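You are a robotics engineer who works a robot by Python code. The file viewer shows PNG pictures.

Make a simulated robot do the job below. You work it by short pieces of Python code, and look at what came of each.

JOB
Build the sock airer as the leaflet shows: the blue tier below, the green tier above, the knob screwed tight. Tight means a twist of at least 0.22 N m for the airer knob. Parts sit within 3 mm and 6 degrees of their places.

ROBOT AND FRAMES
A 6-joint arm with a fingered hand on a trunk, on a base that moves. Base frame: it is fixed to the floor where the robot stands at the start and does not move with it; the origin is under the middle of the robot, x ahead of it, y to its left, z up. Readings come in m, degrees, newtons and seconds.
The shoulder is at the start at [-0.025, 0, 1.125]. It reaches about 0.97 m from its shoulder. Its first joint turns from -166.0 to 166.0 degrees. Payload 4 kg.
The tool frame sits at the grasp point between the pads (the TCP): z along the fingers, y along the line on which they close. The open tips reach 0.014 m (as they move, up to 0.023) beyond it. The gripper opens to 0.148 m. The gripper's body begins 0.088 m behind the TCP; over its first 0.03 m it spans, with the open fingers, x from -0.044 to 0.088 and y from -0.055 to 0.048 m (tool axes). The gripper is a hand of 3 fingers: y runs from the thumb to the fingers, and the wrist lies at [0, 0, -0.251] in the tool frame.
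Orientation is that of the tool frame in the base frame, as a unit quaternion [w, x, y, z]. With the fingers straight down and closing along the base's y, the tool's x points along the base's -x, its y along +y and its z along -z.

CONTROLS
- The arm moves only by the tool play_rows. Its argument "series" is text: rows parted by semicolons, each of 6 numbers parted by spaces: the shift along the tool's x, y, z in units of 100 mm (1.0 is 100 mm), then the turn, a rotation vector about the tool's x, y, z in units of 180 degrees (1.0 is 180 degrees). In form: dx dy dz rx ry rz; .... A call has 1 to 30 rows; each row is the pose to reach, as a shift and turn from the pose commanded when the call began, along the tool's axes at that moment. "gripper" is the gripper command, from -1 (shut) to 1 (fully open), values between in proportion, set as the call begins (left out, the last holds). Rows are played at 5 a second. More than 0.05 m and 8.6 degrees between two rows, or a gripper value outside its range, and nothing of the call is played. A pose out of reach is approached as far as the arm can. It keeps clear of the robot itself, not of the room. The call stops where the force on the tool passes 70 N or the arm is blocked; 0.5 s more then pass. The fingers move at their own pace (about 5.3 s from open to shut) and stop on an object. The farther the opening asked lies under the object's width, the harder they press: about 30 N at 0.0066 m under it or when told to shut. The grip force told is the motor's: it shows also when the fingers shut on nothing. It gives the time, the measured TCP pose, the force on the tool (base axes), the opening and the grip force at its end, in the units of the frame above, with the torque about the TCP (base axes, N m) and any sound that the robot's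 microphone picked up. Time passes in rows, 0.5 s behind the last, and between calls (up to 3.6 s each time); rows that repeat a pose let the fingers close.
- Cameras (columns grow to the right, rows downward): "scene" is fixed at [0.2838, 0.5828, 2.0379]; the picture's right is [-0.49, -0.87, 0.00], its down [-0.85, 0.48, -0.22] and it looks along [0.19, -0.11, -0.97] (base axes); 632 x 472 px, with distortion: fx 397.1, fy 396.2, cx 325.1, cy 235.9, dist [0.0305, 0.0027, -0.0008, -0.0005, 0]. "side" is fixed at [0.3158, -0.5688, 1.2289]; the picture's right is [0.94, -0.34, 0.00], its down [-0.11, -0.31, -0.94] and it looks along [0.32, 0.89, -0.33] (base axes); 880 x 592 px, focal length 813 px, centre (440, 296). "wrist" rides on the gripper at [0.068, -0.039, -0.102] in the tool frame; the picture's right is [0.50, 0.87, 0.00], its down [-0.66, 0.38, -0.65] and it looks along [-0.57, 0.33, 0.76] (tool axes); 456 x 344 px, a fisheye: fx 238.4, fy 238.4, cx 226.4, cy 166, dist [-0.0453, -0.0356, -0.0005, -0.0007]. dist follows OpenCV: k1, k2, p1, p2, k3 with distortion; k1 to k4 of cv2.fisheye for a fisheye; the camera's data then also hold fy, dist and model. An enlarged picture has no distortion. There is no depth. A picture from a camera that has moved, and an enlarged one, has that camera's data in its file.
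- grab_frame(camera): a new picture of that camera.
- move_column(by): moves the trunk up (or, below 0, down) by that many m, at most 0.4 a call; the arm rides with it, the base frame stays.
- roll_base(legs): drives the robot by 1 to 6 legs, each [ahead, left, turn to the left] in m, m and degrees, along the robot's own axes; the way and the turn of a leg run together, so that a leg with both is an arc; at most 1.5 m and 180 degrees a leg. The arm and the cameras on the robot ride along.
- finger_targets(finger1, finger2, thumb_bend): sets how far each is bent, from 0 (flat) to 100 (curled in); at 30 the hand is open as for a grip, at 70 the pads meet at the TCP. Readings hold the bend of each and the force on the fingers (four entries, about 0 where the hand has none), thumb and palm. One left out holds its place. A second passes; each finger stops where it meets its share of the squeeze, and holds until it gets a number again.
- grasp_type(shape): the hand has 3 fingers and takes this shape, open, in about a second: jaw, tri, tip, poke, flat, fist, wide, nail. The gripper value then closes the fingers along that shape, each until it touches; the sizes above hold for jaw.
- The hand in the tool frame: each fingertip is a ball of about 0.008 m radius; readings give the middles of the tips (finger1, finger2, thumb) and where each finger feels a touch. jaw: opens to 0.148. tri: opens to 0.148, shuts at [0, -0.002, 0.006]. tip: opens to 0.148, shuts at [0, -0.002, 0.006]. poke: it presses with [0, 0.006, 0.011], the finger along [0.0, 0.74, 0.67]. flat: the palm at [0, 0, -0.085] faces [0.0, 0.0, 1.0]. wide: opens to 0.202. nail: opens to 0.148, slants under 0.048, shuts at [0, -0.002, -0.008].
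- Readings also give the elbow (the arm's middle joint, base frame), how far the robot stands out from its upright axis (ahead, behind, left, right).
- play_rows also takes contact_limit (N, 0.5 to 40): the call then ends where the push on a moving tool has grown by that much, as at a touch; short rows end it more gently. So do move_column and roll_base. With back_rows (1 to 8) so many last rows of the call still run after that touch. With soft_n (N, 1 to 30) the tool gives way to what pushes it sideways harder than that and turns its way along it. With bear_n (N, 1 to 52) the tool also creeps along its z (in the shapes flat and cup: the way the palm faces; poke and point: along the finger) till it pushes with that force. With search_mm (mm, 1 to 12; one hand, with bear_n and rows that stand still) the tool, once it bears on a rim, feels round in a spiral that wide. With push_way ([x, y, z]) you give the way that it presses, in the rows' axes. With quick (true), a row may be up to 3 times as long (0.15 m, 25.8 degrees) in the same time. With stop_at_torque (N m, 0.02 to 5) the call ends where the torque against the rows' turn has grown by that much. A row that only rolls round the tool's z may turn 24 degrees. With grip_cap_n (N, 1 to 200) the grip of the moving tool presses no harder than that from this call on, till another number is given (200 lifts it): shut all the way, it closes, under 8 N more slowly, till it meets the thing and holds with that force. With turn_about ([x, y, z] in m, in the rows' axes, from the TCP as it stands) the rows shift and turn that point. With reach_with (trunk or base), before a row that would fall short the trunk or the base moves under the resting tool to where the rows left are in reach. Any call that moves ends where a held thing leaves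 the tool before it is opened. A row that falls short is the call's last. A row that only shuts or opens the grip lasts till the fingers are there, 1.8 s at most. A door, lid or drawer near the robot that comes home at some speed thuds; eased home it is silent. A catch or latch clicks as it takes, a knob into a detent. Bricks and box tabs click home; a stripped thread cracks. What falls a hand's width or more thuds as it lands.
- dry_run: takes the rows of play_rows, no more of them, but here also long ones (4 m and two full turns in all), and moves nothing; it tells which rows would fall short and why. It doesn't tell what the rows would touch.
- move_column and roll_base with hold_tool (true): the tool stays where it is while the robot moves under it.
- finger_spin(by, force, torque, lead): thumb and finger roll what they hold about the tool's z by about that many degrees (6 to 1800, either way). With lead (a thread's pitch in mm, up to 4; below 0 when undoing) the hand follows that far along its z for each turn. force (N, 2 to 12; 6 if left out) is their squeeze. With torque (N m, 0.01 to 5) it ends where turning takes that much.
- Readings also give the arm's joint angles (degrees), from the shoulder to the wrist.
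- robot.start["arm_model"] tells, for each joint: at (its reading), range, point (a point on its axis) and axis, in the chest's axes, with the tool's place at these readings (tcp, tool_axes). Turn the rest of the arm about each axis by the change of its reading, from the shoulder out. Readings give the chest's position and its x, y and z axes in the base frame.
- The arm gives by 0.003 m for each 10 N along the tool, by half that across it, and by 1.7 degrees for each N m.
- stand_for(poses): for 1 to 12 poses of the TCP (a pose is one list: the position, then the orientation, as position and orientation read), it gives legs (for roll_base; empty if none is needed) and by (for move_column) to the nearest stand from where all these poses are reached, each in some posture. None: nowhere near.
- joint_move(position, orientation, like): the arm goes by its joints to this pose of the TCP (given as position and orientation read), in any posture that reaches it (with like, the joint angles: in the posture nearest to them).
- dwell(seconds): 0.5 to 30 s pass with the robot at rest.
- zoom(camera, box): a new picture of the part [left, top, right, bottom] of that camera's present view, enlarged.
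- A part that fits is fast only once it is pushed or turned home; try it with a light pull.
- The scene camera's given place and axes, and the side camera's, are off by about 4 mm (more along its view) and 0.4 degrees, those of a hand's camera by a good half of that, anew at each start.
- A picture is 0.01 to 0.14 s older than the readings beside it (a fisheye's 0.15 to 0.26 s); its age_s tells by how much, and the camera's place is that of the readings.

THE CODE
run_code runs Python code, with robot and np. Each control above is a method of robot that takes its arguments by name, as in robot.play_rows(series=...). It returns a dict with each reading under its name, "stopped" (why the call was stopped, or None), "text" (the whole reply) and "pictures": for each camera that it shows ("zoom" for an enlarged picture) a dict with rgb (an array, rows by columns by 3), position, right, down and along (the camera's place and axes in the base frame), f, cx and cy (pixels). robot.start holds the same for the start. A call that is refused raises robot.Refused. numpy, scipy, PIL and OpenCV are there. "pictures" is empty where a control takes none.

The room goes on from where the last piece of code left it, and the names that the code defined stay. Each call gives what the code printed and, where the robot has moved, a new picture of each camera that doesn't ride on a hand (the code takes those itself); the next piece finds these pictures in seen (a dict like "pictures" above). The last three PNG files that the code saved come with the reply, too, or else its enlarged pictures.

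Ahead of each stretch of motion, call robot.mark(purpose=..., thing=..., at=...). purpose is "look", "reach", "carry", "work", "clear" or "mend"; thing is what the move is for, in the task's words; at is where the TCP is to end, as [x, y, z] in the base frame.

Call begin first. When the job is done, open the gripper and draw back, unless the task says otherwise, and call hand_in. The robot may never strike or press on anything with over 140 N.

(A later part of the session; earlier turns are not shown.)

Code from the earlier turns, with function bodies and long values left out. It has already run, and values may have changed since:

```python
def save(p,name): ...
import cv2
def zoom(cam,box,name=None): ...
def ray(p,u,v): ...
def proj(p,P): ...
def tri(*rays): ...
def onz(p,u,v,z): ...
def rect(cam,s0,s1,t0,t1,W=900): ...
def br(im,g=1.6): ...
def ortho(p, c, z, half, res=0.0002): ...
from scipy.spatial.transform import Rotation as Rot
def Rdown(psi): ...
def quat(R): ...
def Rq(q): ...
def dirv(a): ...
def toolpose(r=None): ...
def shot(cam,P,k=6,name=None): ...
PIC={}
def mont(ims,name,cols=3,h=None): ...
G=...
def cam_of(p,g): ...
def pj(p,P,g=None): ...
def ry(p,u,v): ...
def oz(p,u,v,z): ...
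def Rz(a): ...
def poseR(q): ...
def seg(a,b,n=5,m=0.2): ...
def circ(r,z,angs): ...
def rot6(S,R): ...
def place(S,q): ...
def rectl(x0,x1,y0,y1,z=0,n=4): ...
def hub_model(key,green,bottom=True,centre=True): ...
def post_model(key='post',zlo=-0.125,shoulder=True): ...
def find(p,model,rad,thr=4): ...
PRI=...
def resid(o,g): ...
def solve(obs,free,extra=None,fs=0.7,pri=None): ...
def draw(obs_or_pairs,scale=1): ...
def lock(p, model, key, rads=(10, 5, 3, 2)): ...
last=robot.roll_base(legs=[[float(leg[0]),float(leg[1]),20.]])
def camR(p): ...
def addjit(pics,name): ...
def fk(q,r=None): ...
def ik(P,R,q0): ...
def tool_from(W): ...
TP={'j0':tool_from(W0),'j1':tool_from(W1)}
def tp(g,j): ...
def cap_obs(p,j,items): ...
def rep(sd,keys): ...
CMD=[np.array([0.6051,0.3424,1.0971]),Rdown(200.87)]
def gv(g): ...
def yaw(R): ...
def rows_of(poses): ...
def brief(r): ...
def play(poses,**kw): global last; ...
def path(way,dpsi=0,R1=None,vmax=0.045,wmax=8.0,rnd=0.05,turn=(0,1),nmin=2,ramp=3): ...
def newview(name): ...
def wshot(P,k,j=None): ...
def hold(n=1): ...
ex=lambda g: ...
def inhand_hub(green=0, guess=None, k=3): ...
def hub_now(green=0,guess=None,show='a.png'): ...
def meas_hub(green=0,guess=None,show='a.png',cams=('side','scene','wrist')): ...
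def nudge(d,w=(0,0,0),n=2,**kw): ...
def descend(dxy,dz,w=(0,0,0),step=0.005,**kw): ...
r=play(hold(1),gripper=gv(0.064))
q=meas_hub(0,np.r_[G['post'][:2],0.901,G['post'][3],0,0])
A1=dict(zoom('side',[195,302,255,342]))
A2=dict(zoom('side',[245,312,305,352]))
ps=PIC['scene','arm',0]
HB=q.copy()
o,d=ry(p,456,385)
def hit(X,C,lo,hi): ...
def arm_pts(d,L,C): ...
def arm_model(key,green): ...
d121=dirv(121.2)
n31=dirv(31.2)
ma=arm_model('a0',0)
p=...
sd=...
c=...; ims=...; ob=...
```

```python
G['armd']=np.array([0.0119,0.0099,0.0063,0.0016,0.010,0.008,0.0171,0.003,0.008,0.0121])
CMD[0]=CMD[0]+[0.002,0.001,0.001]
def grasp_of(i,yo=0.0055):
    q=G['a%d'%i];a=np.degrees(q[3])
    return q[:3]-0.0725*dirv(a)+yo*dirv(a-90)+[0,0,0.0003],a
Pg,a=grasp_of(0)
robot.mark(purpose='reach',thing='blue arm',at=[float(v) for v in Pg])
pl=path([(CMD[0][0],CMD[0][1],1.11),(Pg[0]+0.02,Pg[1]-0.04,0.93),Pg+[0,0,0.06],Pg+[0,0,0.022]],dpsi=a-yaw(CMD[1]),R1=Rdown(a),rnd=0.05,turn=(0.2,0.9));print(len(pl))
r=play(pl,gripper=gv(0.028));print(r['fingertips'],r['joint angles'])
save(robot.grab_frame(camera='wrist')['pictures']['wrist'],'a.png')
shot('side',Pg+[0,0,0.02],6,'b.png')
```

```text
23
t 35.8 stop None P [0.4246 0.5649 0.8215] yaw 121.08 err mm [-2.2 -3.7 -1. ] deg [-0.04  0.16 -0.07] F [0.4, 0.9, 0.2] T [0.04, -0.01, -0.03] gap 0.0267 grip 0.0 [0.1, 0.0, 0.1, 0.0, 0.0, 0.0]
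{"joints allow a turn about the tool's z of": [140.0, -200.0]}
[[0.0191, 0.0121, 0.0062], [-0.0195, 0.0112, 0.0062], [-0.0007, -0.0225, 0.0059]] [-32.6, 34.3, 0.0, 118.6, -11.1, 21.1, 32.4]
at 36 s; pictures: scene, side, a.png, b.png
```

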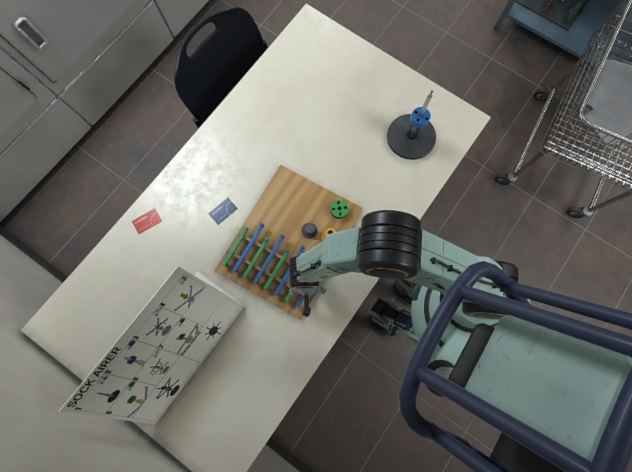

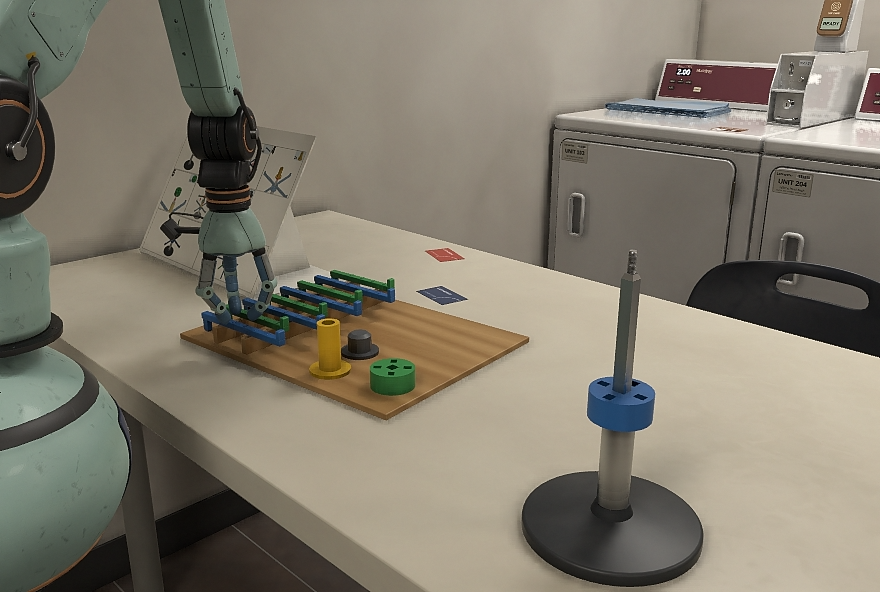

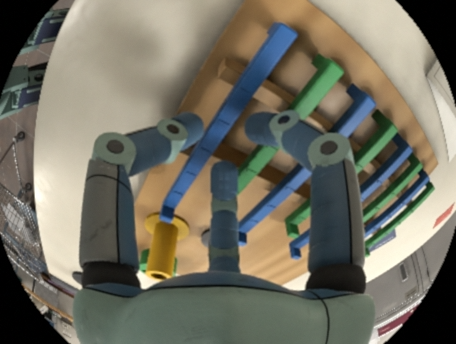

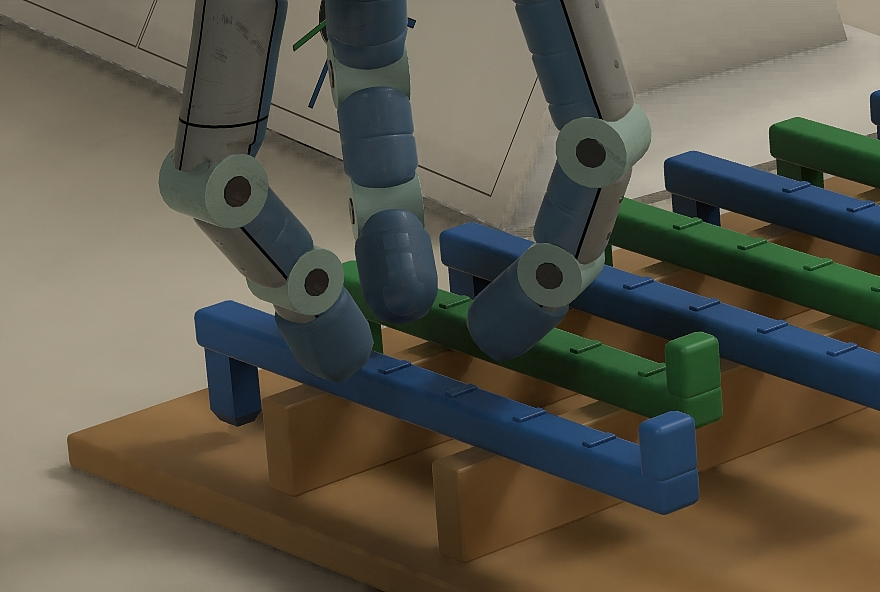

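```python
def locate(items,show='a.png',rads=(24,16,10,6,4,3,2)):
    # true tool pose from wrist pictures of things whose place is known
    W=robot.grab_frame(camera='wrist')['pictures']['wrist'];TP['jt']=tool_from(W)
    G['jt']=np.zeros(6);PRI['jt']=(np.zeros(6),np.array([.0015]*3+[.004]*3))
    pics=[(wshot(P,k,'jt'),ms) for P,k,ms in items]
    for rad in rads:
        ob=[find(p,m,rad) for p,ms in pics for m in ms];ob=[o for o in ob if o['ok'].sum()>3]
        sd=solve(ob,['jt'],fs=rad/4,pri={'jt':(np.zeros(6),PRI['jt'][1]/max(1,rad/2))})
    if show: mont(draw(ob),show,2)
    P,R=tp(G,'jt');print('tool',P,'yaw %.2f'%yaw(R),'z',R[:2,2],'jt',G['jt'],'med',[round(np.median(np.abs(resid(o,G))),2) for o in ob],'vs CMD',np.round((P-CMD[0])*1e3,1))
    return P,R
def loc_rack(i,others):
    q=G['a%d'%i];ms=[arm_model('a%d'%j,j%2) for j in [i]+others]
    return locate([(q[:3]-0.03*d121+0.012*n31,2.6,ms),(q[:3]-(G['armL'][i%2]-0.03)*d121,4,ms[:1])])
P,R=loc_rack(0,[1,2])
print('bar in tool',R.T@(G['a0'][:3]-P))
```

```text
tool [0.4247 0.5682 0.8247] yaw 121.34 z [-0.0034 -0.0002] jt [0.0003 0.0015 0.0016 0.0005 0.0008 0.0039] med [np.float64(0.25), np.float64(0.17), np.float64(0.36), np.float64(0.2)] vs CMD [-2.1 -0.3  2.2]
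bar in tool [ 0.0717 -0.0032  0.0246]
at 36 s; pictures: a.png
```

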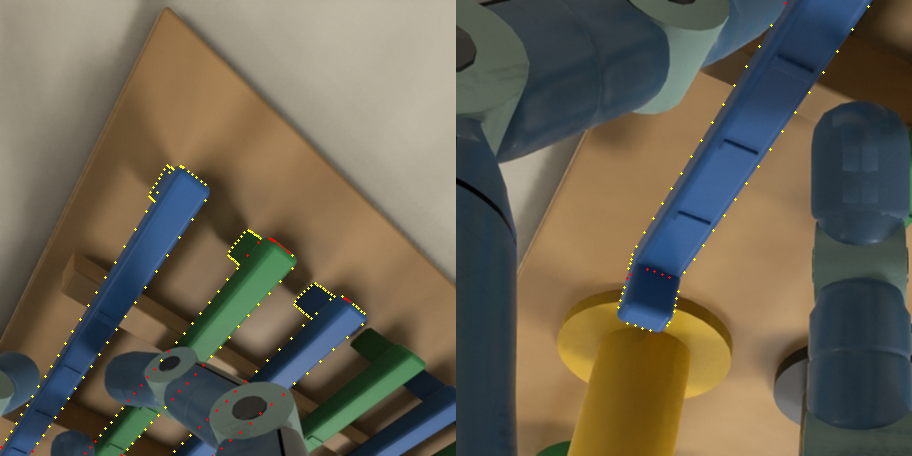

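```python
def tips_overlay(P,R,name='a.png'):
    ims=[]
    for p in(shot('side',P,12),wshot(P+R@[0.01,-0.005,0.005],3.5,'jt')):
        im=p['rgb'].copy();C=cam_of(p,G)[0]
        for t in last['fingertips']:
            X=P+R@np.array(t);v=(X-C)/np.linalg.norm(X-C);a=np.cross(v,[0.1,0,1]);a/=np.linalg.norm(a);b=np.cross(v,a)
            for u,v_ in pj(p,np.array([X]+[X+0.008*(a*np.cos(s)+b*np.sin(s)) for s in np.linspace(0,6.28,30)])): cv2.circle(im,(int(u),int(v_)),1,(255,255,0),-1)
        ims.append(im)
    mont(ims,name,2)
tips_overlay(P,R)
```

```text
at 36 s; pictures: a.png
```

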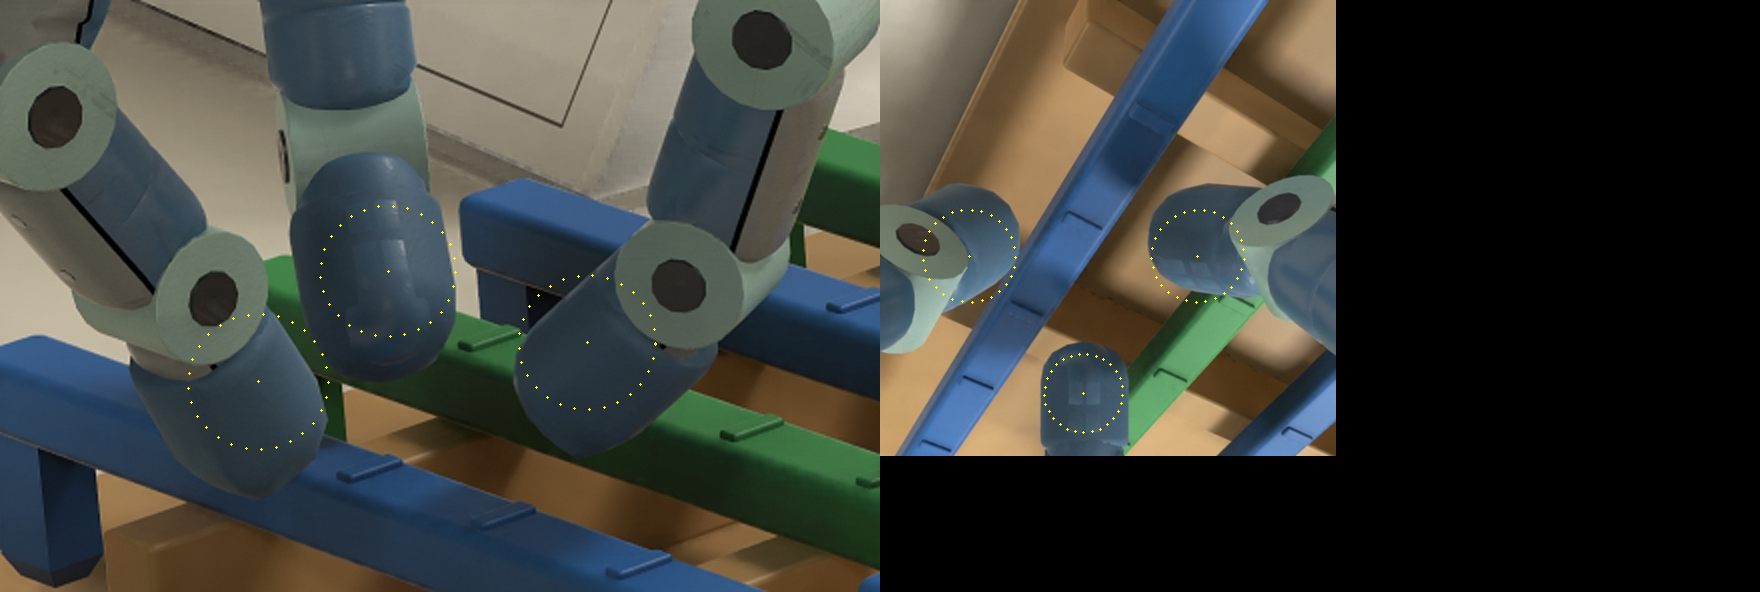

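```python
def grasp_of(i,yo=0.0052):
    q=G['a%d'%i];a=np.degrees(q[3])
    return q[:3]-0.0725*dirv(a)+yo*dirv(a-90)+[0,0,0.0033],a
Pg,a=grasp_of(0);d=Pg-P;print(d)
r=descend(d[:2],d[2],step=0.007,contact_limit=5)
P,R=loc_rack(0,[1,2]);print('bar in tool',R.T@(G['a0'][:3]-P))
if r['stopped'] is None and abs(P[2]-Pg[2])<0.002:
    r=play(hold(2),gripper=gv(0.013),grip_cap_n=10);print(r['fingertips'])
shot('side',Pg,8,'b.png')
```

```text
[ 0.0018  0.0002 -0.0212]
t 37.2 stop None P [0.4273 0.5644 0.8013] yaw 121.08 err mm [-1.3 -4.3  0. ] deg [-0.04  0.16 -0.07] F [0.5, 1.2, 0.2] T [0.01, -0.01, 0.01] gap 0.0263 grip 0.1 [0.0, 0.7, 0.0, 0.0, 0.0, 0.0]
{'touch': [None, [-0.0265, 0.0118, 0.0085], None], "joints allow a turn about the tool's z of": [140.0, -200.0]}
tool [0.4276 0.567  0.8012] yaw 121.36 z [-0.0031  0.0013] jt [ 0.0007 -0.0004  0.0004  0.0008  0.0005  0.0012] med [np.float64(0.13), np.float64(0.25), np.float64(0.29), np.float64(0.3)] vs CMD [-0.9 -1.8 -0.1]
bar in tool [ 0.0743 -0.0051  0.0012]
at 37 s; pictures: scene, side, a.png, b.png
```

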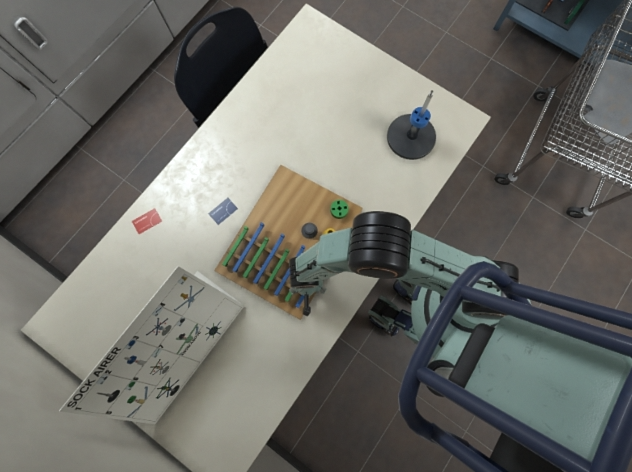

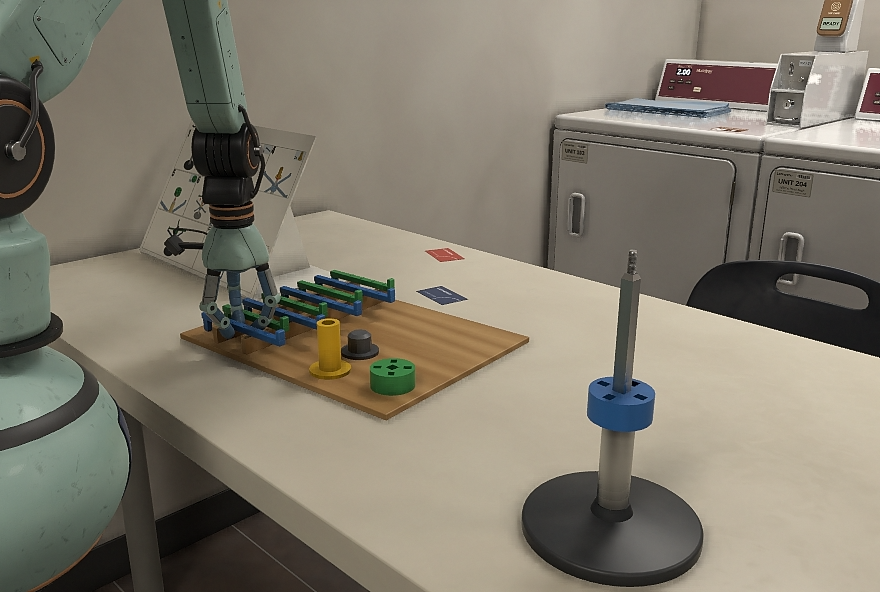

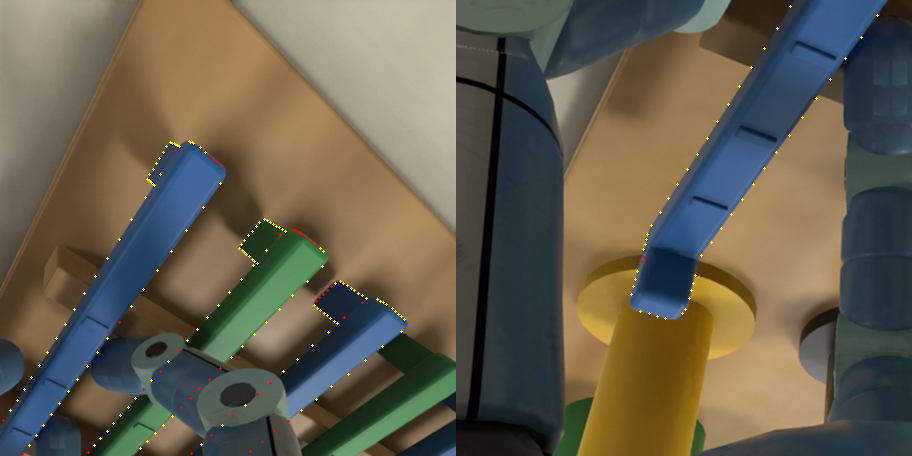

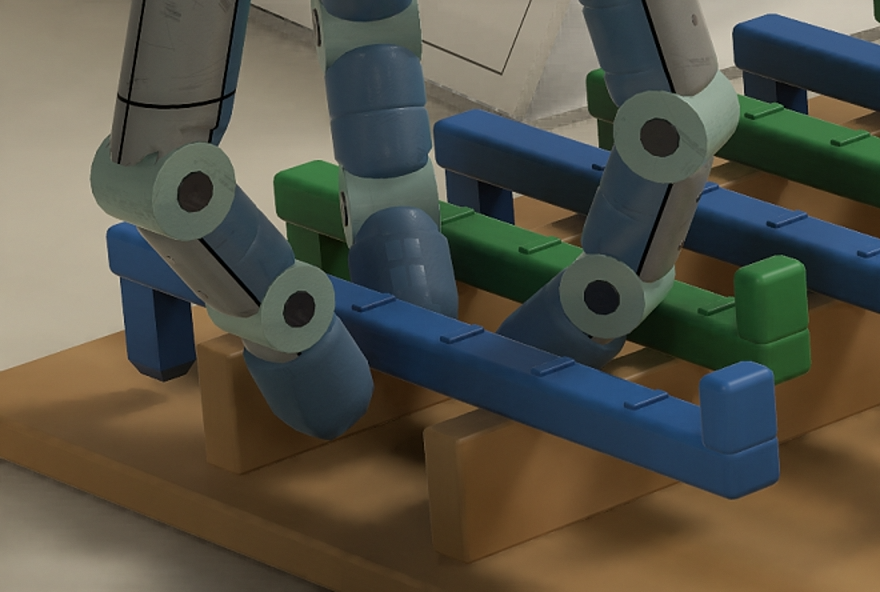

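```python
T=(CMD[0]+0.0015*d121+[0,0,0.002],CMD[1])
r=play([T]*3,gripper=gv(0.013),grip_cap_n=10);print(r['fingertips'])
def inhand_arm(green,guess=None,show='a.png'):
    W=robot.grab_frame(camera='wrist')['pictures']['wrist'];P,R=tool_from(W)
    g0=np.array([0.0725,-0.0045,0.003]) if guess is None else guess[0]
    Ra=R@(np.diag([1,-1,-1.]) if guess is None else guess[1]);a=np.radians(yaw(Ra));rv=Rot.from_matrix(Rz(-a)@Ra).as_rotvec()
    G['ta']=np.r_[P+R@g0,a,rv[:2]];m=arm_model('ta',green)
    pics=[wshot(P+R@[0.06,-0.0045,0.012],4.5),wshot(P+R@[0.0,-0.0045,0.003],4),wshot(P+R@[0.1-G['armL'][green],-0.0045,0.0],4.5)]
    keep=G['ta'].copy()
    for rad in(24,16,10,6,4,3,2):
        ob=[find(p,m,rad) for p in pics]
        sd=solve(ob,['ta'],fs=rad/4,pri={'ta':(keep,np.array([.002]*3+[.03,.06,.03])/max(1,rad/3))})
    q=G['ta'];t=R.T@(q[:3]-P);Rr=R.T@poseR(q)
    print('arm in tool',t,'rot deg',np.round(np.degrees(Rot.from_matrix(np.diag([1,-1,-1.])@Rr).as_rotvec()),2),'sd',np.round(sd['ta']*1e3,1),'med',[round(float(np.median(np.abs(resid(o,G)))),2) for o in ob])
    if show: mont(draw(ob),show,3)
    return t,Rr
IH=inhand_arm(0)
shot('side',Pg,8,'b.png')
```

```text
t 38.2 stop None P [0.427  0.5672 0.8024] yaw 121.08 err mm [-0.8 -2.8 -0.9] deg [-0.04  0.16 -0.07] F [-0.1, -0.1, -1.3] T [0.0, -0.04, 0.01] gap 0.0169 grip 9.3 [5.7, 5.1, 0.1, 0.1, 8.8, 0.0]
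{'mean force': [0.04, 0.14, 0.26], 'touch': [[0.0057, 0.0016, 0.0036], [-0.0057, 0.0021, 0.0028], [0.0004, -0.0109, 0.0051]], "joints allow a turn about the tool's z of": [140.0, -200.0]}
[[0.0077, 0.0072, 0.0025], [-0.0074, 0.0073, 0.0017], [0.0003, -0.016, 0.0058]]
arm in tool [ 0.0737 -0.0051 -0.0023] rot deg [-6.94 -2.3  -0.48] sd [0.1 0.2 0.5 1.1 4.2 3.4] med [0.34, 0.21, 0.3]
at 38 s; pictures: scene, side, a.png, b.png
```

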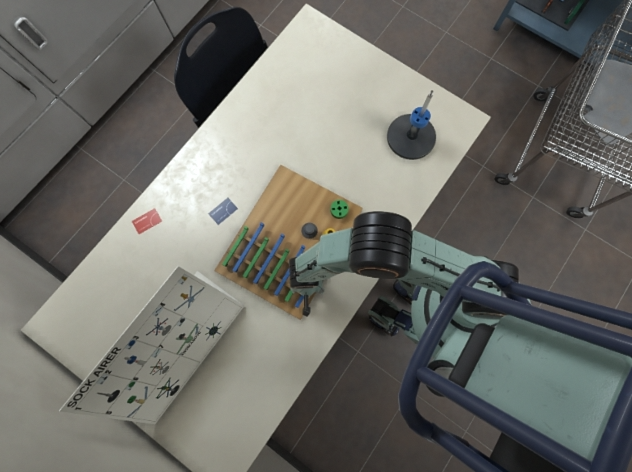

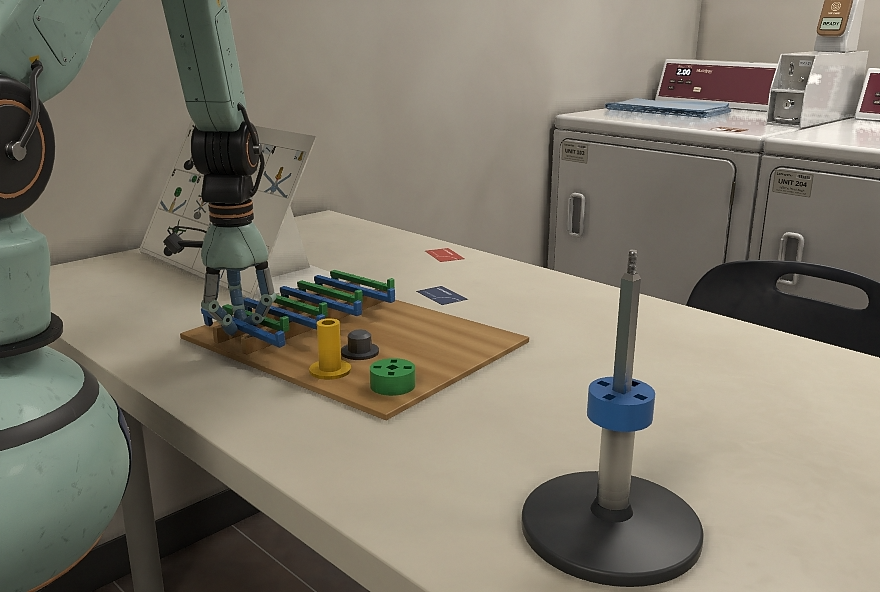

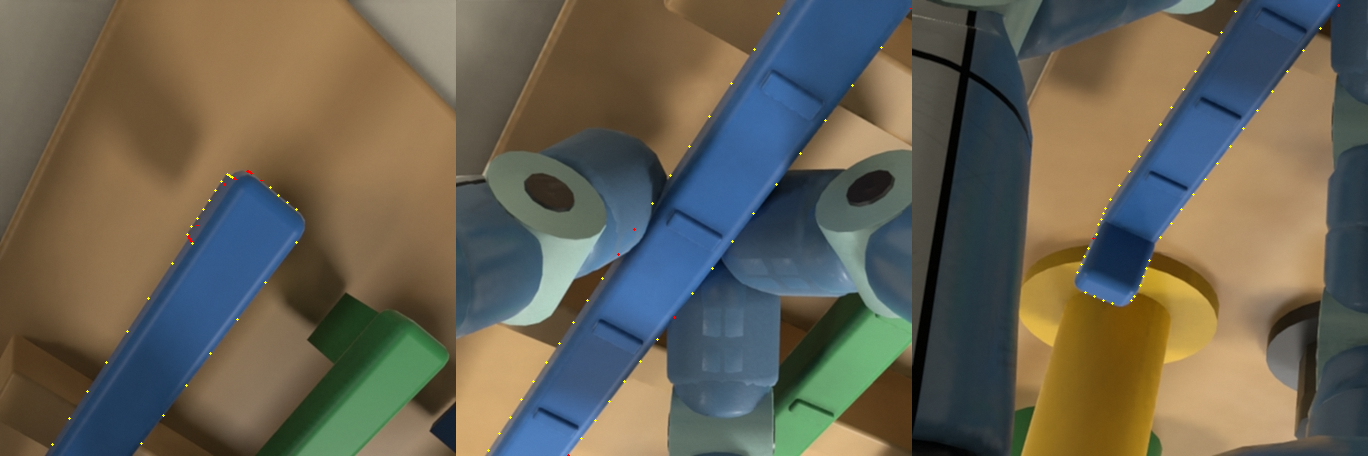

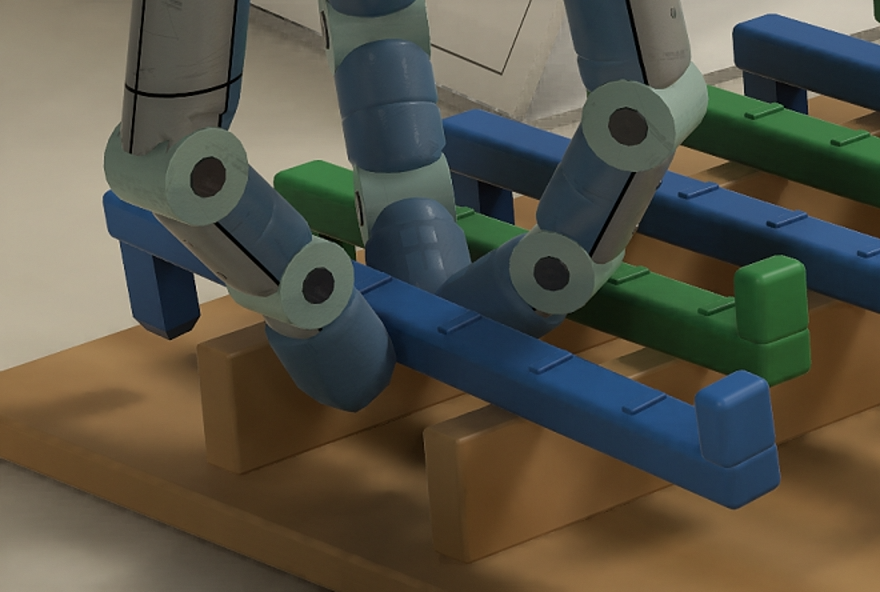

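```python
robot.mark(purpose='mend',thing='blue arm',at=[float(v) for v in Pg])
r=play(hold(1),gripper=gv(0.027));print(r['fingertips'],r['bend'])
def thumb(b):
    global last
    last=robot.finger_targets(thumb_bend=b);brief(last);print(last['fingertips'],last['bend']);return last
IH=inhand_arm(0,show=None)
if abs(IH[1][1,2])<0.05:
    thumb(70)
    IH=inhand_arm(0)
shot('side',Pg,8,'b.png')
```

```text
t 39.5 stop None P [0.427  0.5671 0.8024] yaw 121.08 err mm [-0.8 -2.9 -0.9] deg [-0.04  0.16 -0.07] F [0.0, 0.4, 0.5] T [0.0, -0.02, -0.02] gap 0.0266 grip 0.0 [0.0, 0.0, 0.1, 0.0, 0.0, 0.0]
{'mean force': [-0.07, 0.06, -0.24], "joints allow a turn about the tool's z of": [140.0, -200.0]}
[[0.0174, 0.0104, 0.0047], [-0.0162, 0.0098, 0.0048], [-0.0008, -0.0215, 0.0056]] [64.0, 64.0, 63.0]
arm in tool [ 0.0741 -0.0068  0.0033] rot deg [-0.12  0.23  0.72] sd [0.1 0.2 0.6 1.3 4.8 3.8] med [0.2, 0.33, 0.31]
t 40.8 stop None P [0.4269 0.5671 0.8027] yaw 121.08 err mm [-0.9 -2.9 -0.6] deg [-0.04  0.16 -0.07] F [-0.8, 0.0, 0.4] T [0.0, -0.04, -0.03] gap 0.0159 grip 4.8 [2.2, 2.2, 0.1, 0.1, 4.6, 0.0]
{'mean force': [-0.28, 0.08, 0.25], 'touch': [[0.018, 0.0068, 0.0067], [-0.0187, 0.0056, 0.0061], [-0.0003, -0.0049, 0.008]]}
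[[0.0181, 0.0133, 0.0055], [-0.0188, 0.0123, 0.0064], [-0.001, -0.0107, 0.0076]] [62.0, 62.0, 70.0]
arm in tool [0.074  0.0002 0.0033] rot deg [-0.39  0.19 -0.69] sd [0.2 0.2 0.6 1.5 5.2 3.9] med [0.28, 0.37, 0.26]
at 41 s; pictures: scene, side, a.png, b.png
```

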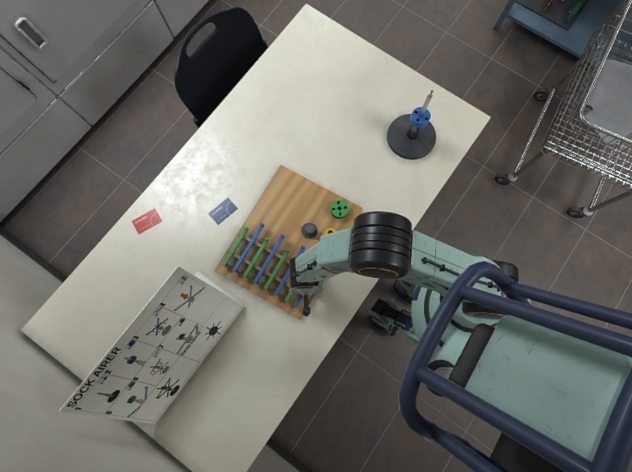

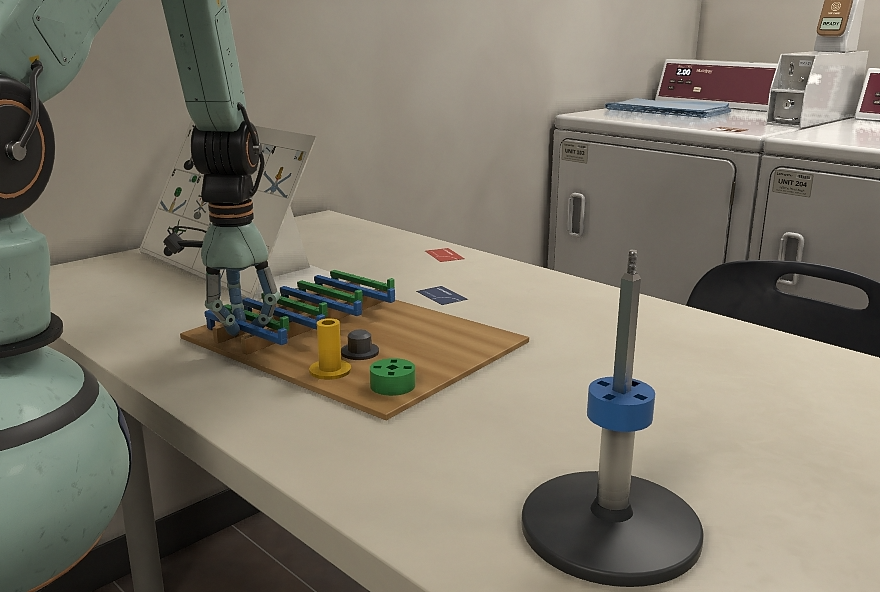

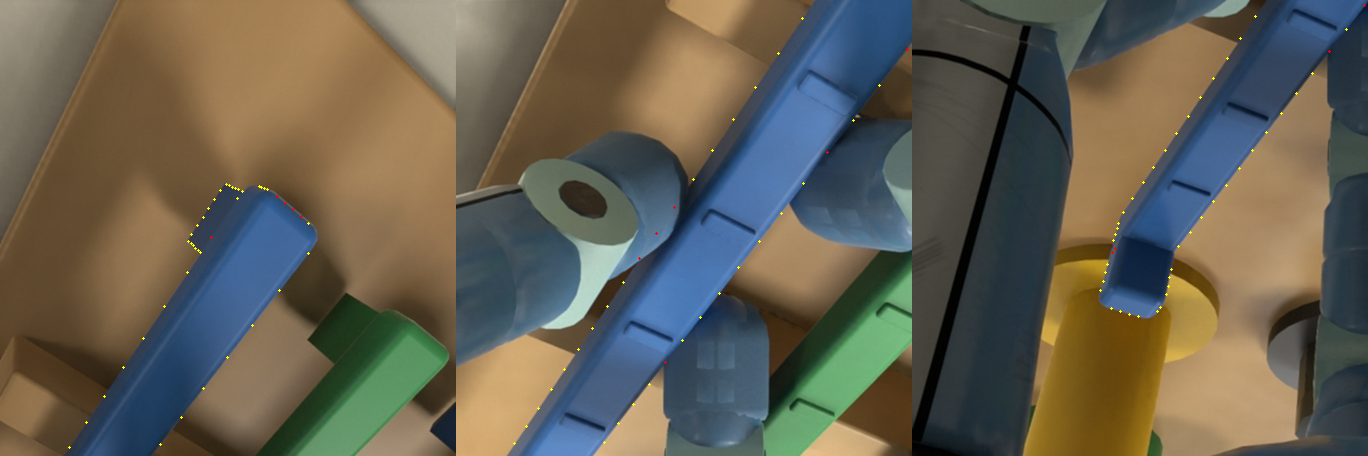

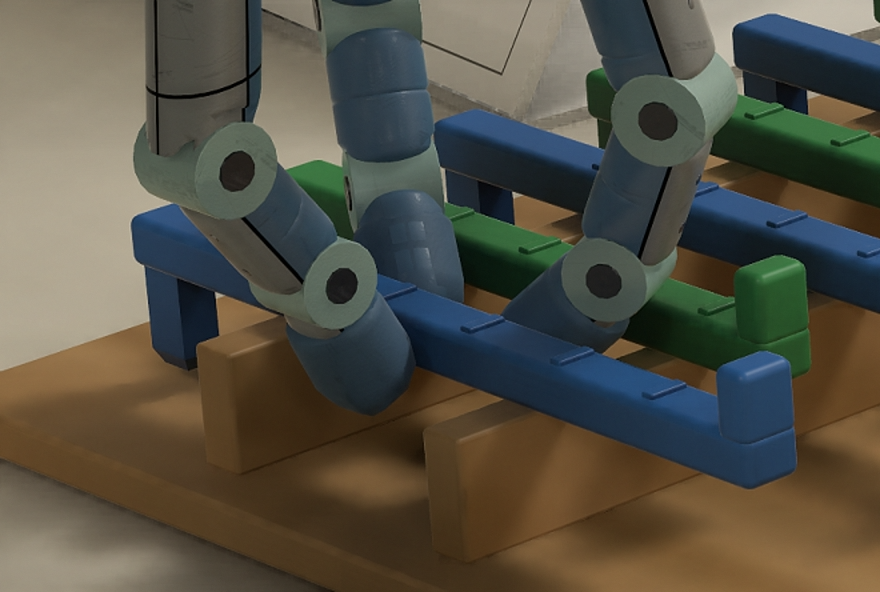

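```python
thumb(72)
IH=inhand_arm(0,IH,show=None)
def socket(hub,az):
    return np.r_[hub[:2],hub[2]]+G['hubd'][4]*dirv(az)
azB=np.degrees(HB[3])
robot.mark(purpose='carry',thing='blue arm',at=[float(v) for v in socket(HB,azB+270)+0.074*dirv(azB+270)+[0,0,0.013]])
if abs(IH[1][1,2])<0.08:
    r=play(path([CMD[0]+[0,0,0.04]],vmax=0.012,ramp=1.5));print(r['fingertips'])
    IH=inhand_arm(0,IH)
shot('side',CMD[0],8,'b.png')
```

```text
t 41.8 stop None P [0.4269 0.5671 0.8026] yaw 121.08 err mm [-0.9 -2.9 -0.7] deg [-0.04  0.16 -0.07] F [-0.3, -1.1, 0.2] T [0.01, 0.02, 0.0] gap 0.0146 grip 9.7 [4.7, 4.6, 0.0, 0.0, 9.6, 0.1]
{'mean force': [0.02, -0.06, 0.79], 'touch': [[0.0177, 0.0112, 0.005], [-0.0185, 0.0114, 0.0056], [-0.0003, -0.0007, 0.0065]]}
[[0.0181, 0.0171, 0.0064], [-0.0185, 0.0175, 0.0056], [0.0004, -0.0073, 0.0058]] [61.0, 61.0, 70.0]
arm in tool [ 0.0737 -0.0019  0.0064] rot deg [-10.71  -0.66  -0.41] sd [0.3 0.4 1.  2.2 6.8 7. ] med [0.53, 0.12, 0.16]
at 42 s; pictures: scene, side, b.png
```

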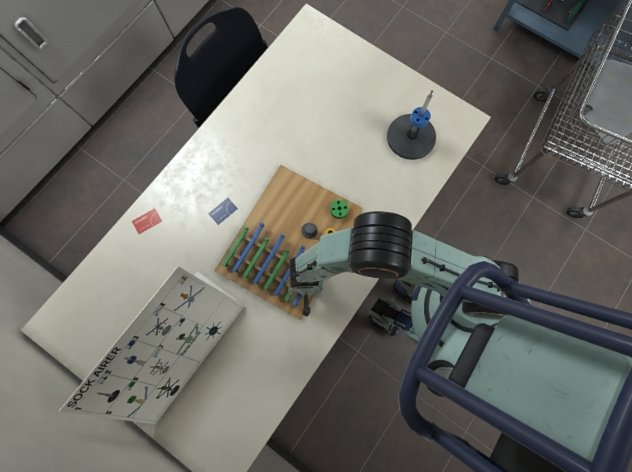

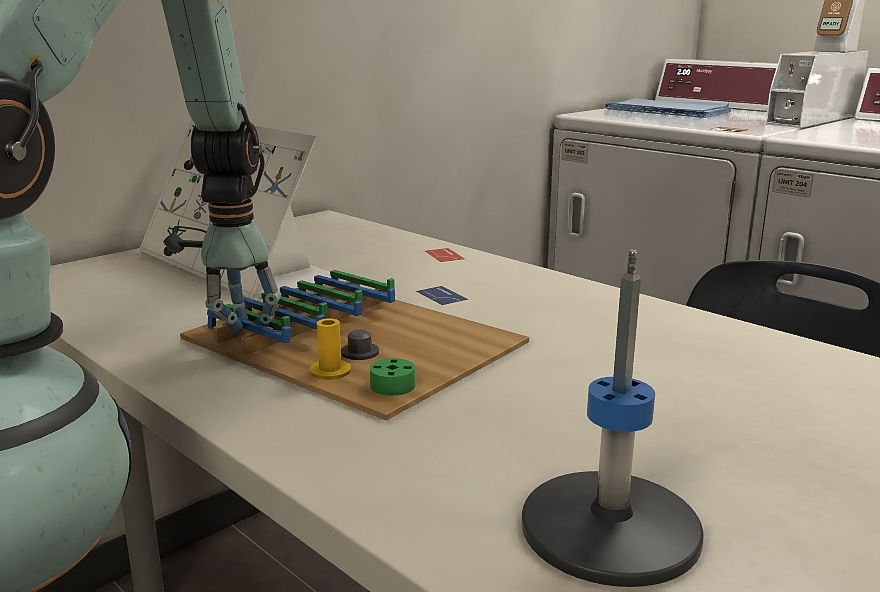

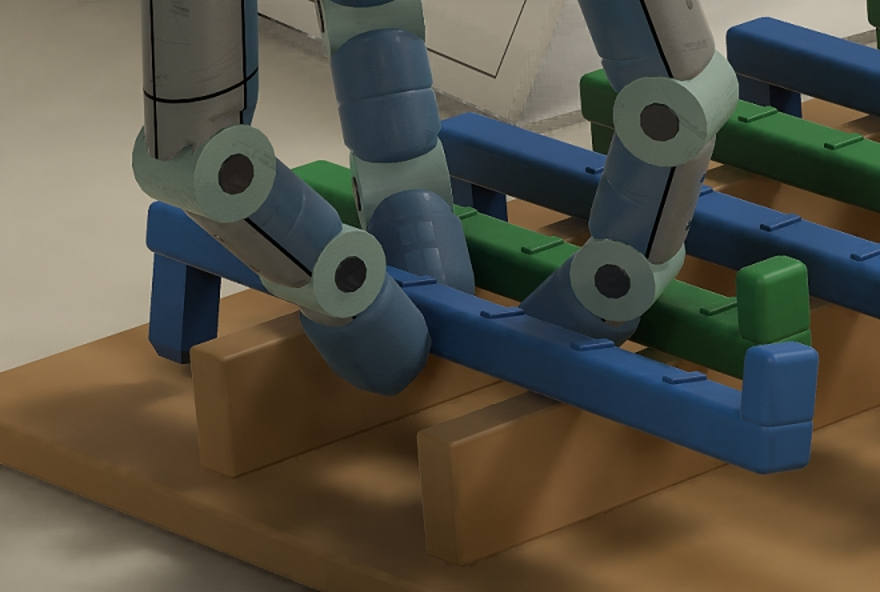

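```python
robot.mark(purpose='mend',thing='blue arm',at=[float(v) for v in Pg])
thumb(70)
def guess_ih():
    f=np.array(last['fingertips']);y=((f[0,1]+f[1,1])/2-0.0007+f[2,1])/2
    return np.array([0.0735,y,0.0033]),np.diag([1,-1,-1.])
IH=inhand_arm(0,guess_ih())
shot('side',CMD[0],8,'b.png')
```

```text
t 43.1 stop None P [0.427  0.5671 0.8024] yaw 121.08 err mm [-0.8 -2.9 -0.9] deg [-0.04  0.16 -0.07] F [-0.5, 0.1, 0.4] T [0.02, 0.02, -0.01] gap 0.0162 grip 2.4 [1.1, 1.0, 0.0, 0.1, 2.0, 0.1]
{'mean force': [-0.05, -0.22, 0.51], 'touch': [[0.0174, 0.0064, 0.0061], [-0.0181, 0.0062, 0.0064], [-0.0004, -0.0056, 0.0068]]}
[[0.0179, 0.0129, 0.006], [-0.0177, 0.0133, 0.0062], [0.0001, -0.0122, 0.0067]] [62.0, 62.0, 69.0]
arm in tool [0.074  0.0014 0.0036] rot deg [-1.69  0.26 -0.63] sd [0.2 0.2 0.6 1.7 5.2 4.1] med [0.29, 0.37, 0.28]
at 43 s; pictures: scene, side, a.png, b.png
```

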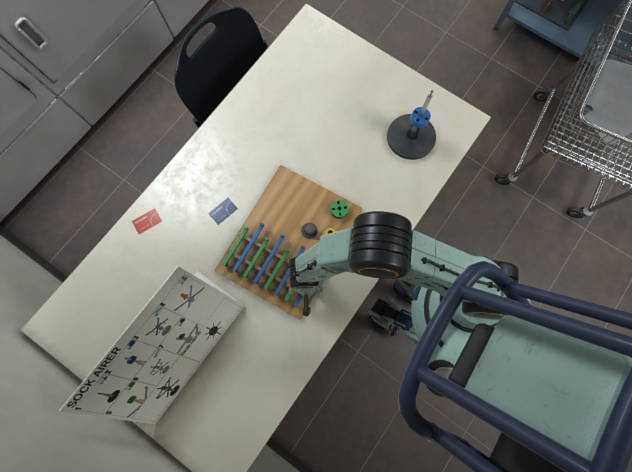

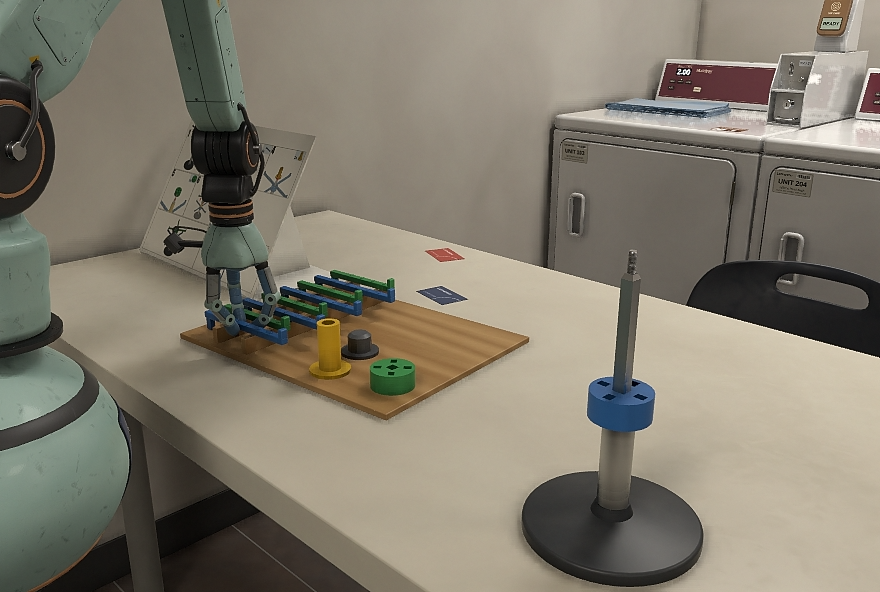

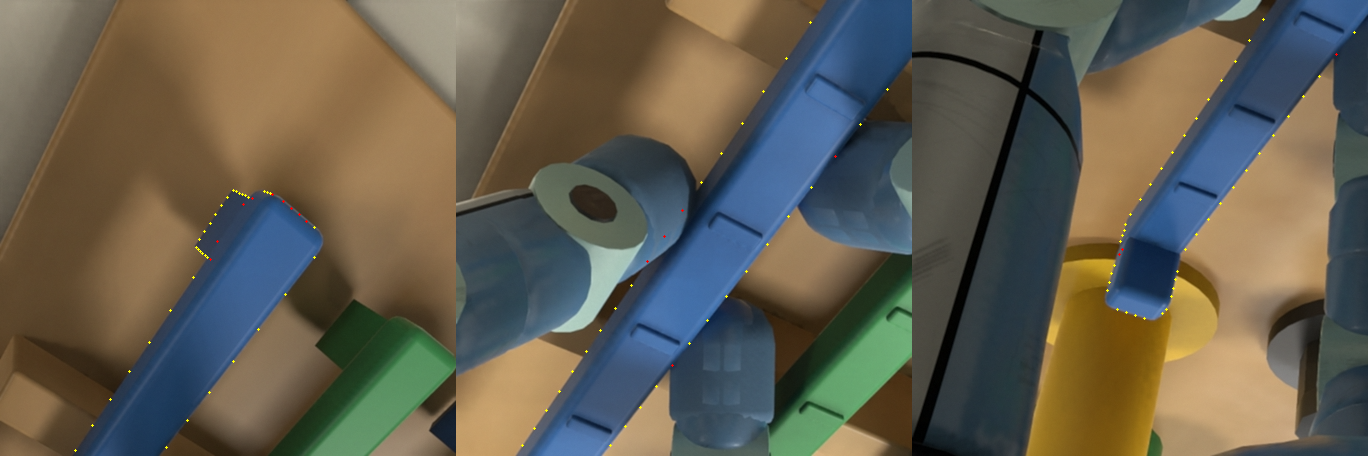

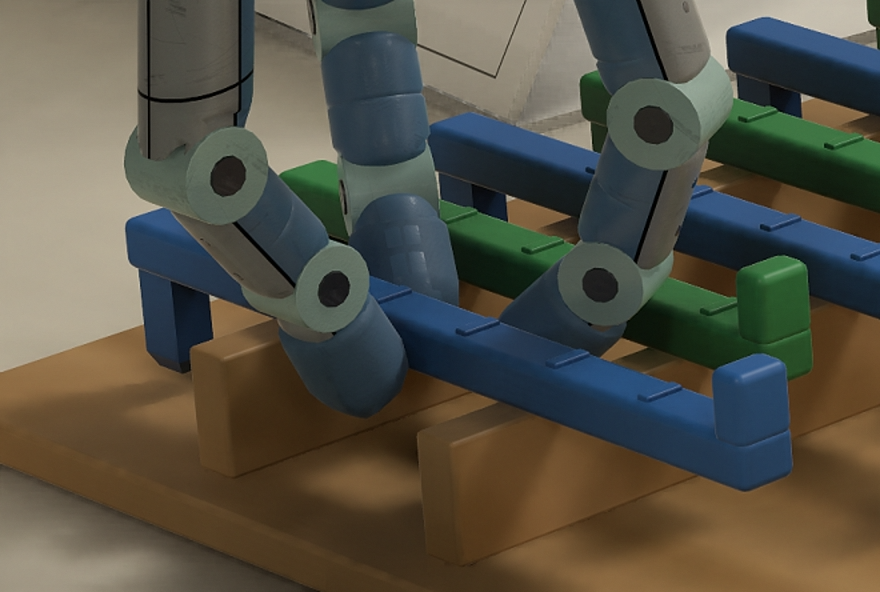

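```python
def fingers(f=None,t=None):
    global last
    kw={}
    if f is not None: kw.update(finger1=f,finger2=f)
    if t is not None: kw.update(thumb_bend=t)
    last=robot.finger_targets(**kw);brief(last);print(last['fingertips'],last['bend']);return last
fingers(f=65.5)
IH=inhand_arm(0,guess_ih())
if abs(IH[1][1,2])<0.1:
    robot.mark(purpose='carry',thing='blue arm',at=[float(v) for v in socket(HB,azB+270)+0.074*dirv(azB+270)+[0,0,0.013]])
    r=play(path([CMD[0]+[0,0,0.04]],vmax=0.012,ramp=1.5));print(r['fingertips'])
    IH=inhand_arm(0,IH)
shot('side',CMD[0],8,'b.png')
```

```text
t 44.0 stop None P [0.4272 0.5661 0.8052] yaw 121.08 err mm [-0.6 -3.9  1.9] deg [-0.04  0.16 -0.07] F [0.8, 0.3, 2.3] T [0.0, -0.04, 0.02] gap 0.0143 grip 9.1 [4.6, 4.7, 0.0, 0.0, 8.5, 0.1]
{'mean force': [0.08, 0.22, 1.63], 'touch': [[0.0171, 0.0036, 0.0073], [-0.0184, 0.004, 0.007], [0.0008, -0.0083, 0.0092]]}
[[0.0175, 0.0097, 0.0069], [-0.0176, 0.0101, 0.0071], [-0.0001, -0.0133, 0.0086]] [63.0, 63.0, 70.0]
arm in tool [ 0.0739 -0.0011  0.004 ] rot deg [-0.92  0.17 -0.64] sd [0.2 0.2 0.6 1.5 5.1 3.9] med [0.23, 0.4, 0.3]
t 45.3 stop None P [0.4285 0.5671 0.8422] yaw 121.18 err mm [ 0.7 -2.9 -1.1] deg [-0.04  0.16  0.03] F [-0.8, -0.6, -0.3] T [-0.01, 0.01, -0.01] gap 0.0142 grip 8.2 [4.1, 4.0, 0.1, 0.0, 8.2, 0.1]
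{'touch': [[0.0176, 0.0045, 0.007], [-0.0185, 0.0033, 0.0084], [0.0002, -0.0075, 0.0089]], "joints allow a turn about the tool's z of": [140.0, -200.0]}
[[0.0175, 0.0097, 0.0069], [-0.0182, 0.0085, 0.0074], [0.0006, -0.0139, 0.0088]]
arm in tool [ 0.0739 -0.0019  0.004 ] rot deg [-4.96 -0.47 -1.01] sd [0.2 0.2 0.6 1.3 4.2 3.9] med [0.12, 0.4, 0.24]
at 45 s; pictures: scene, side, a.png, b.png
```

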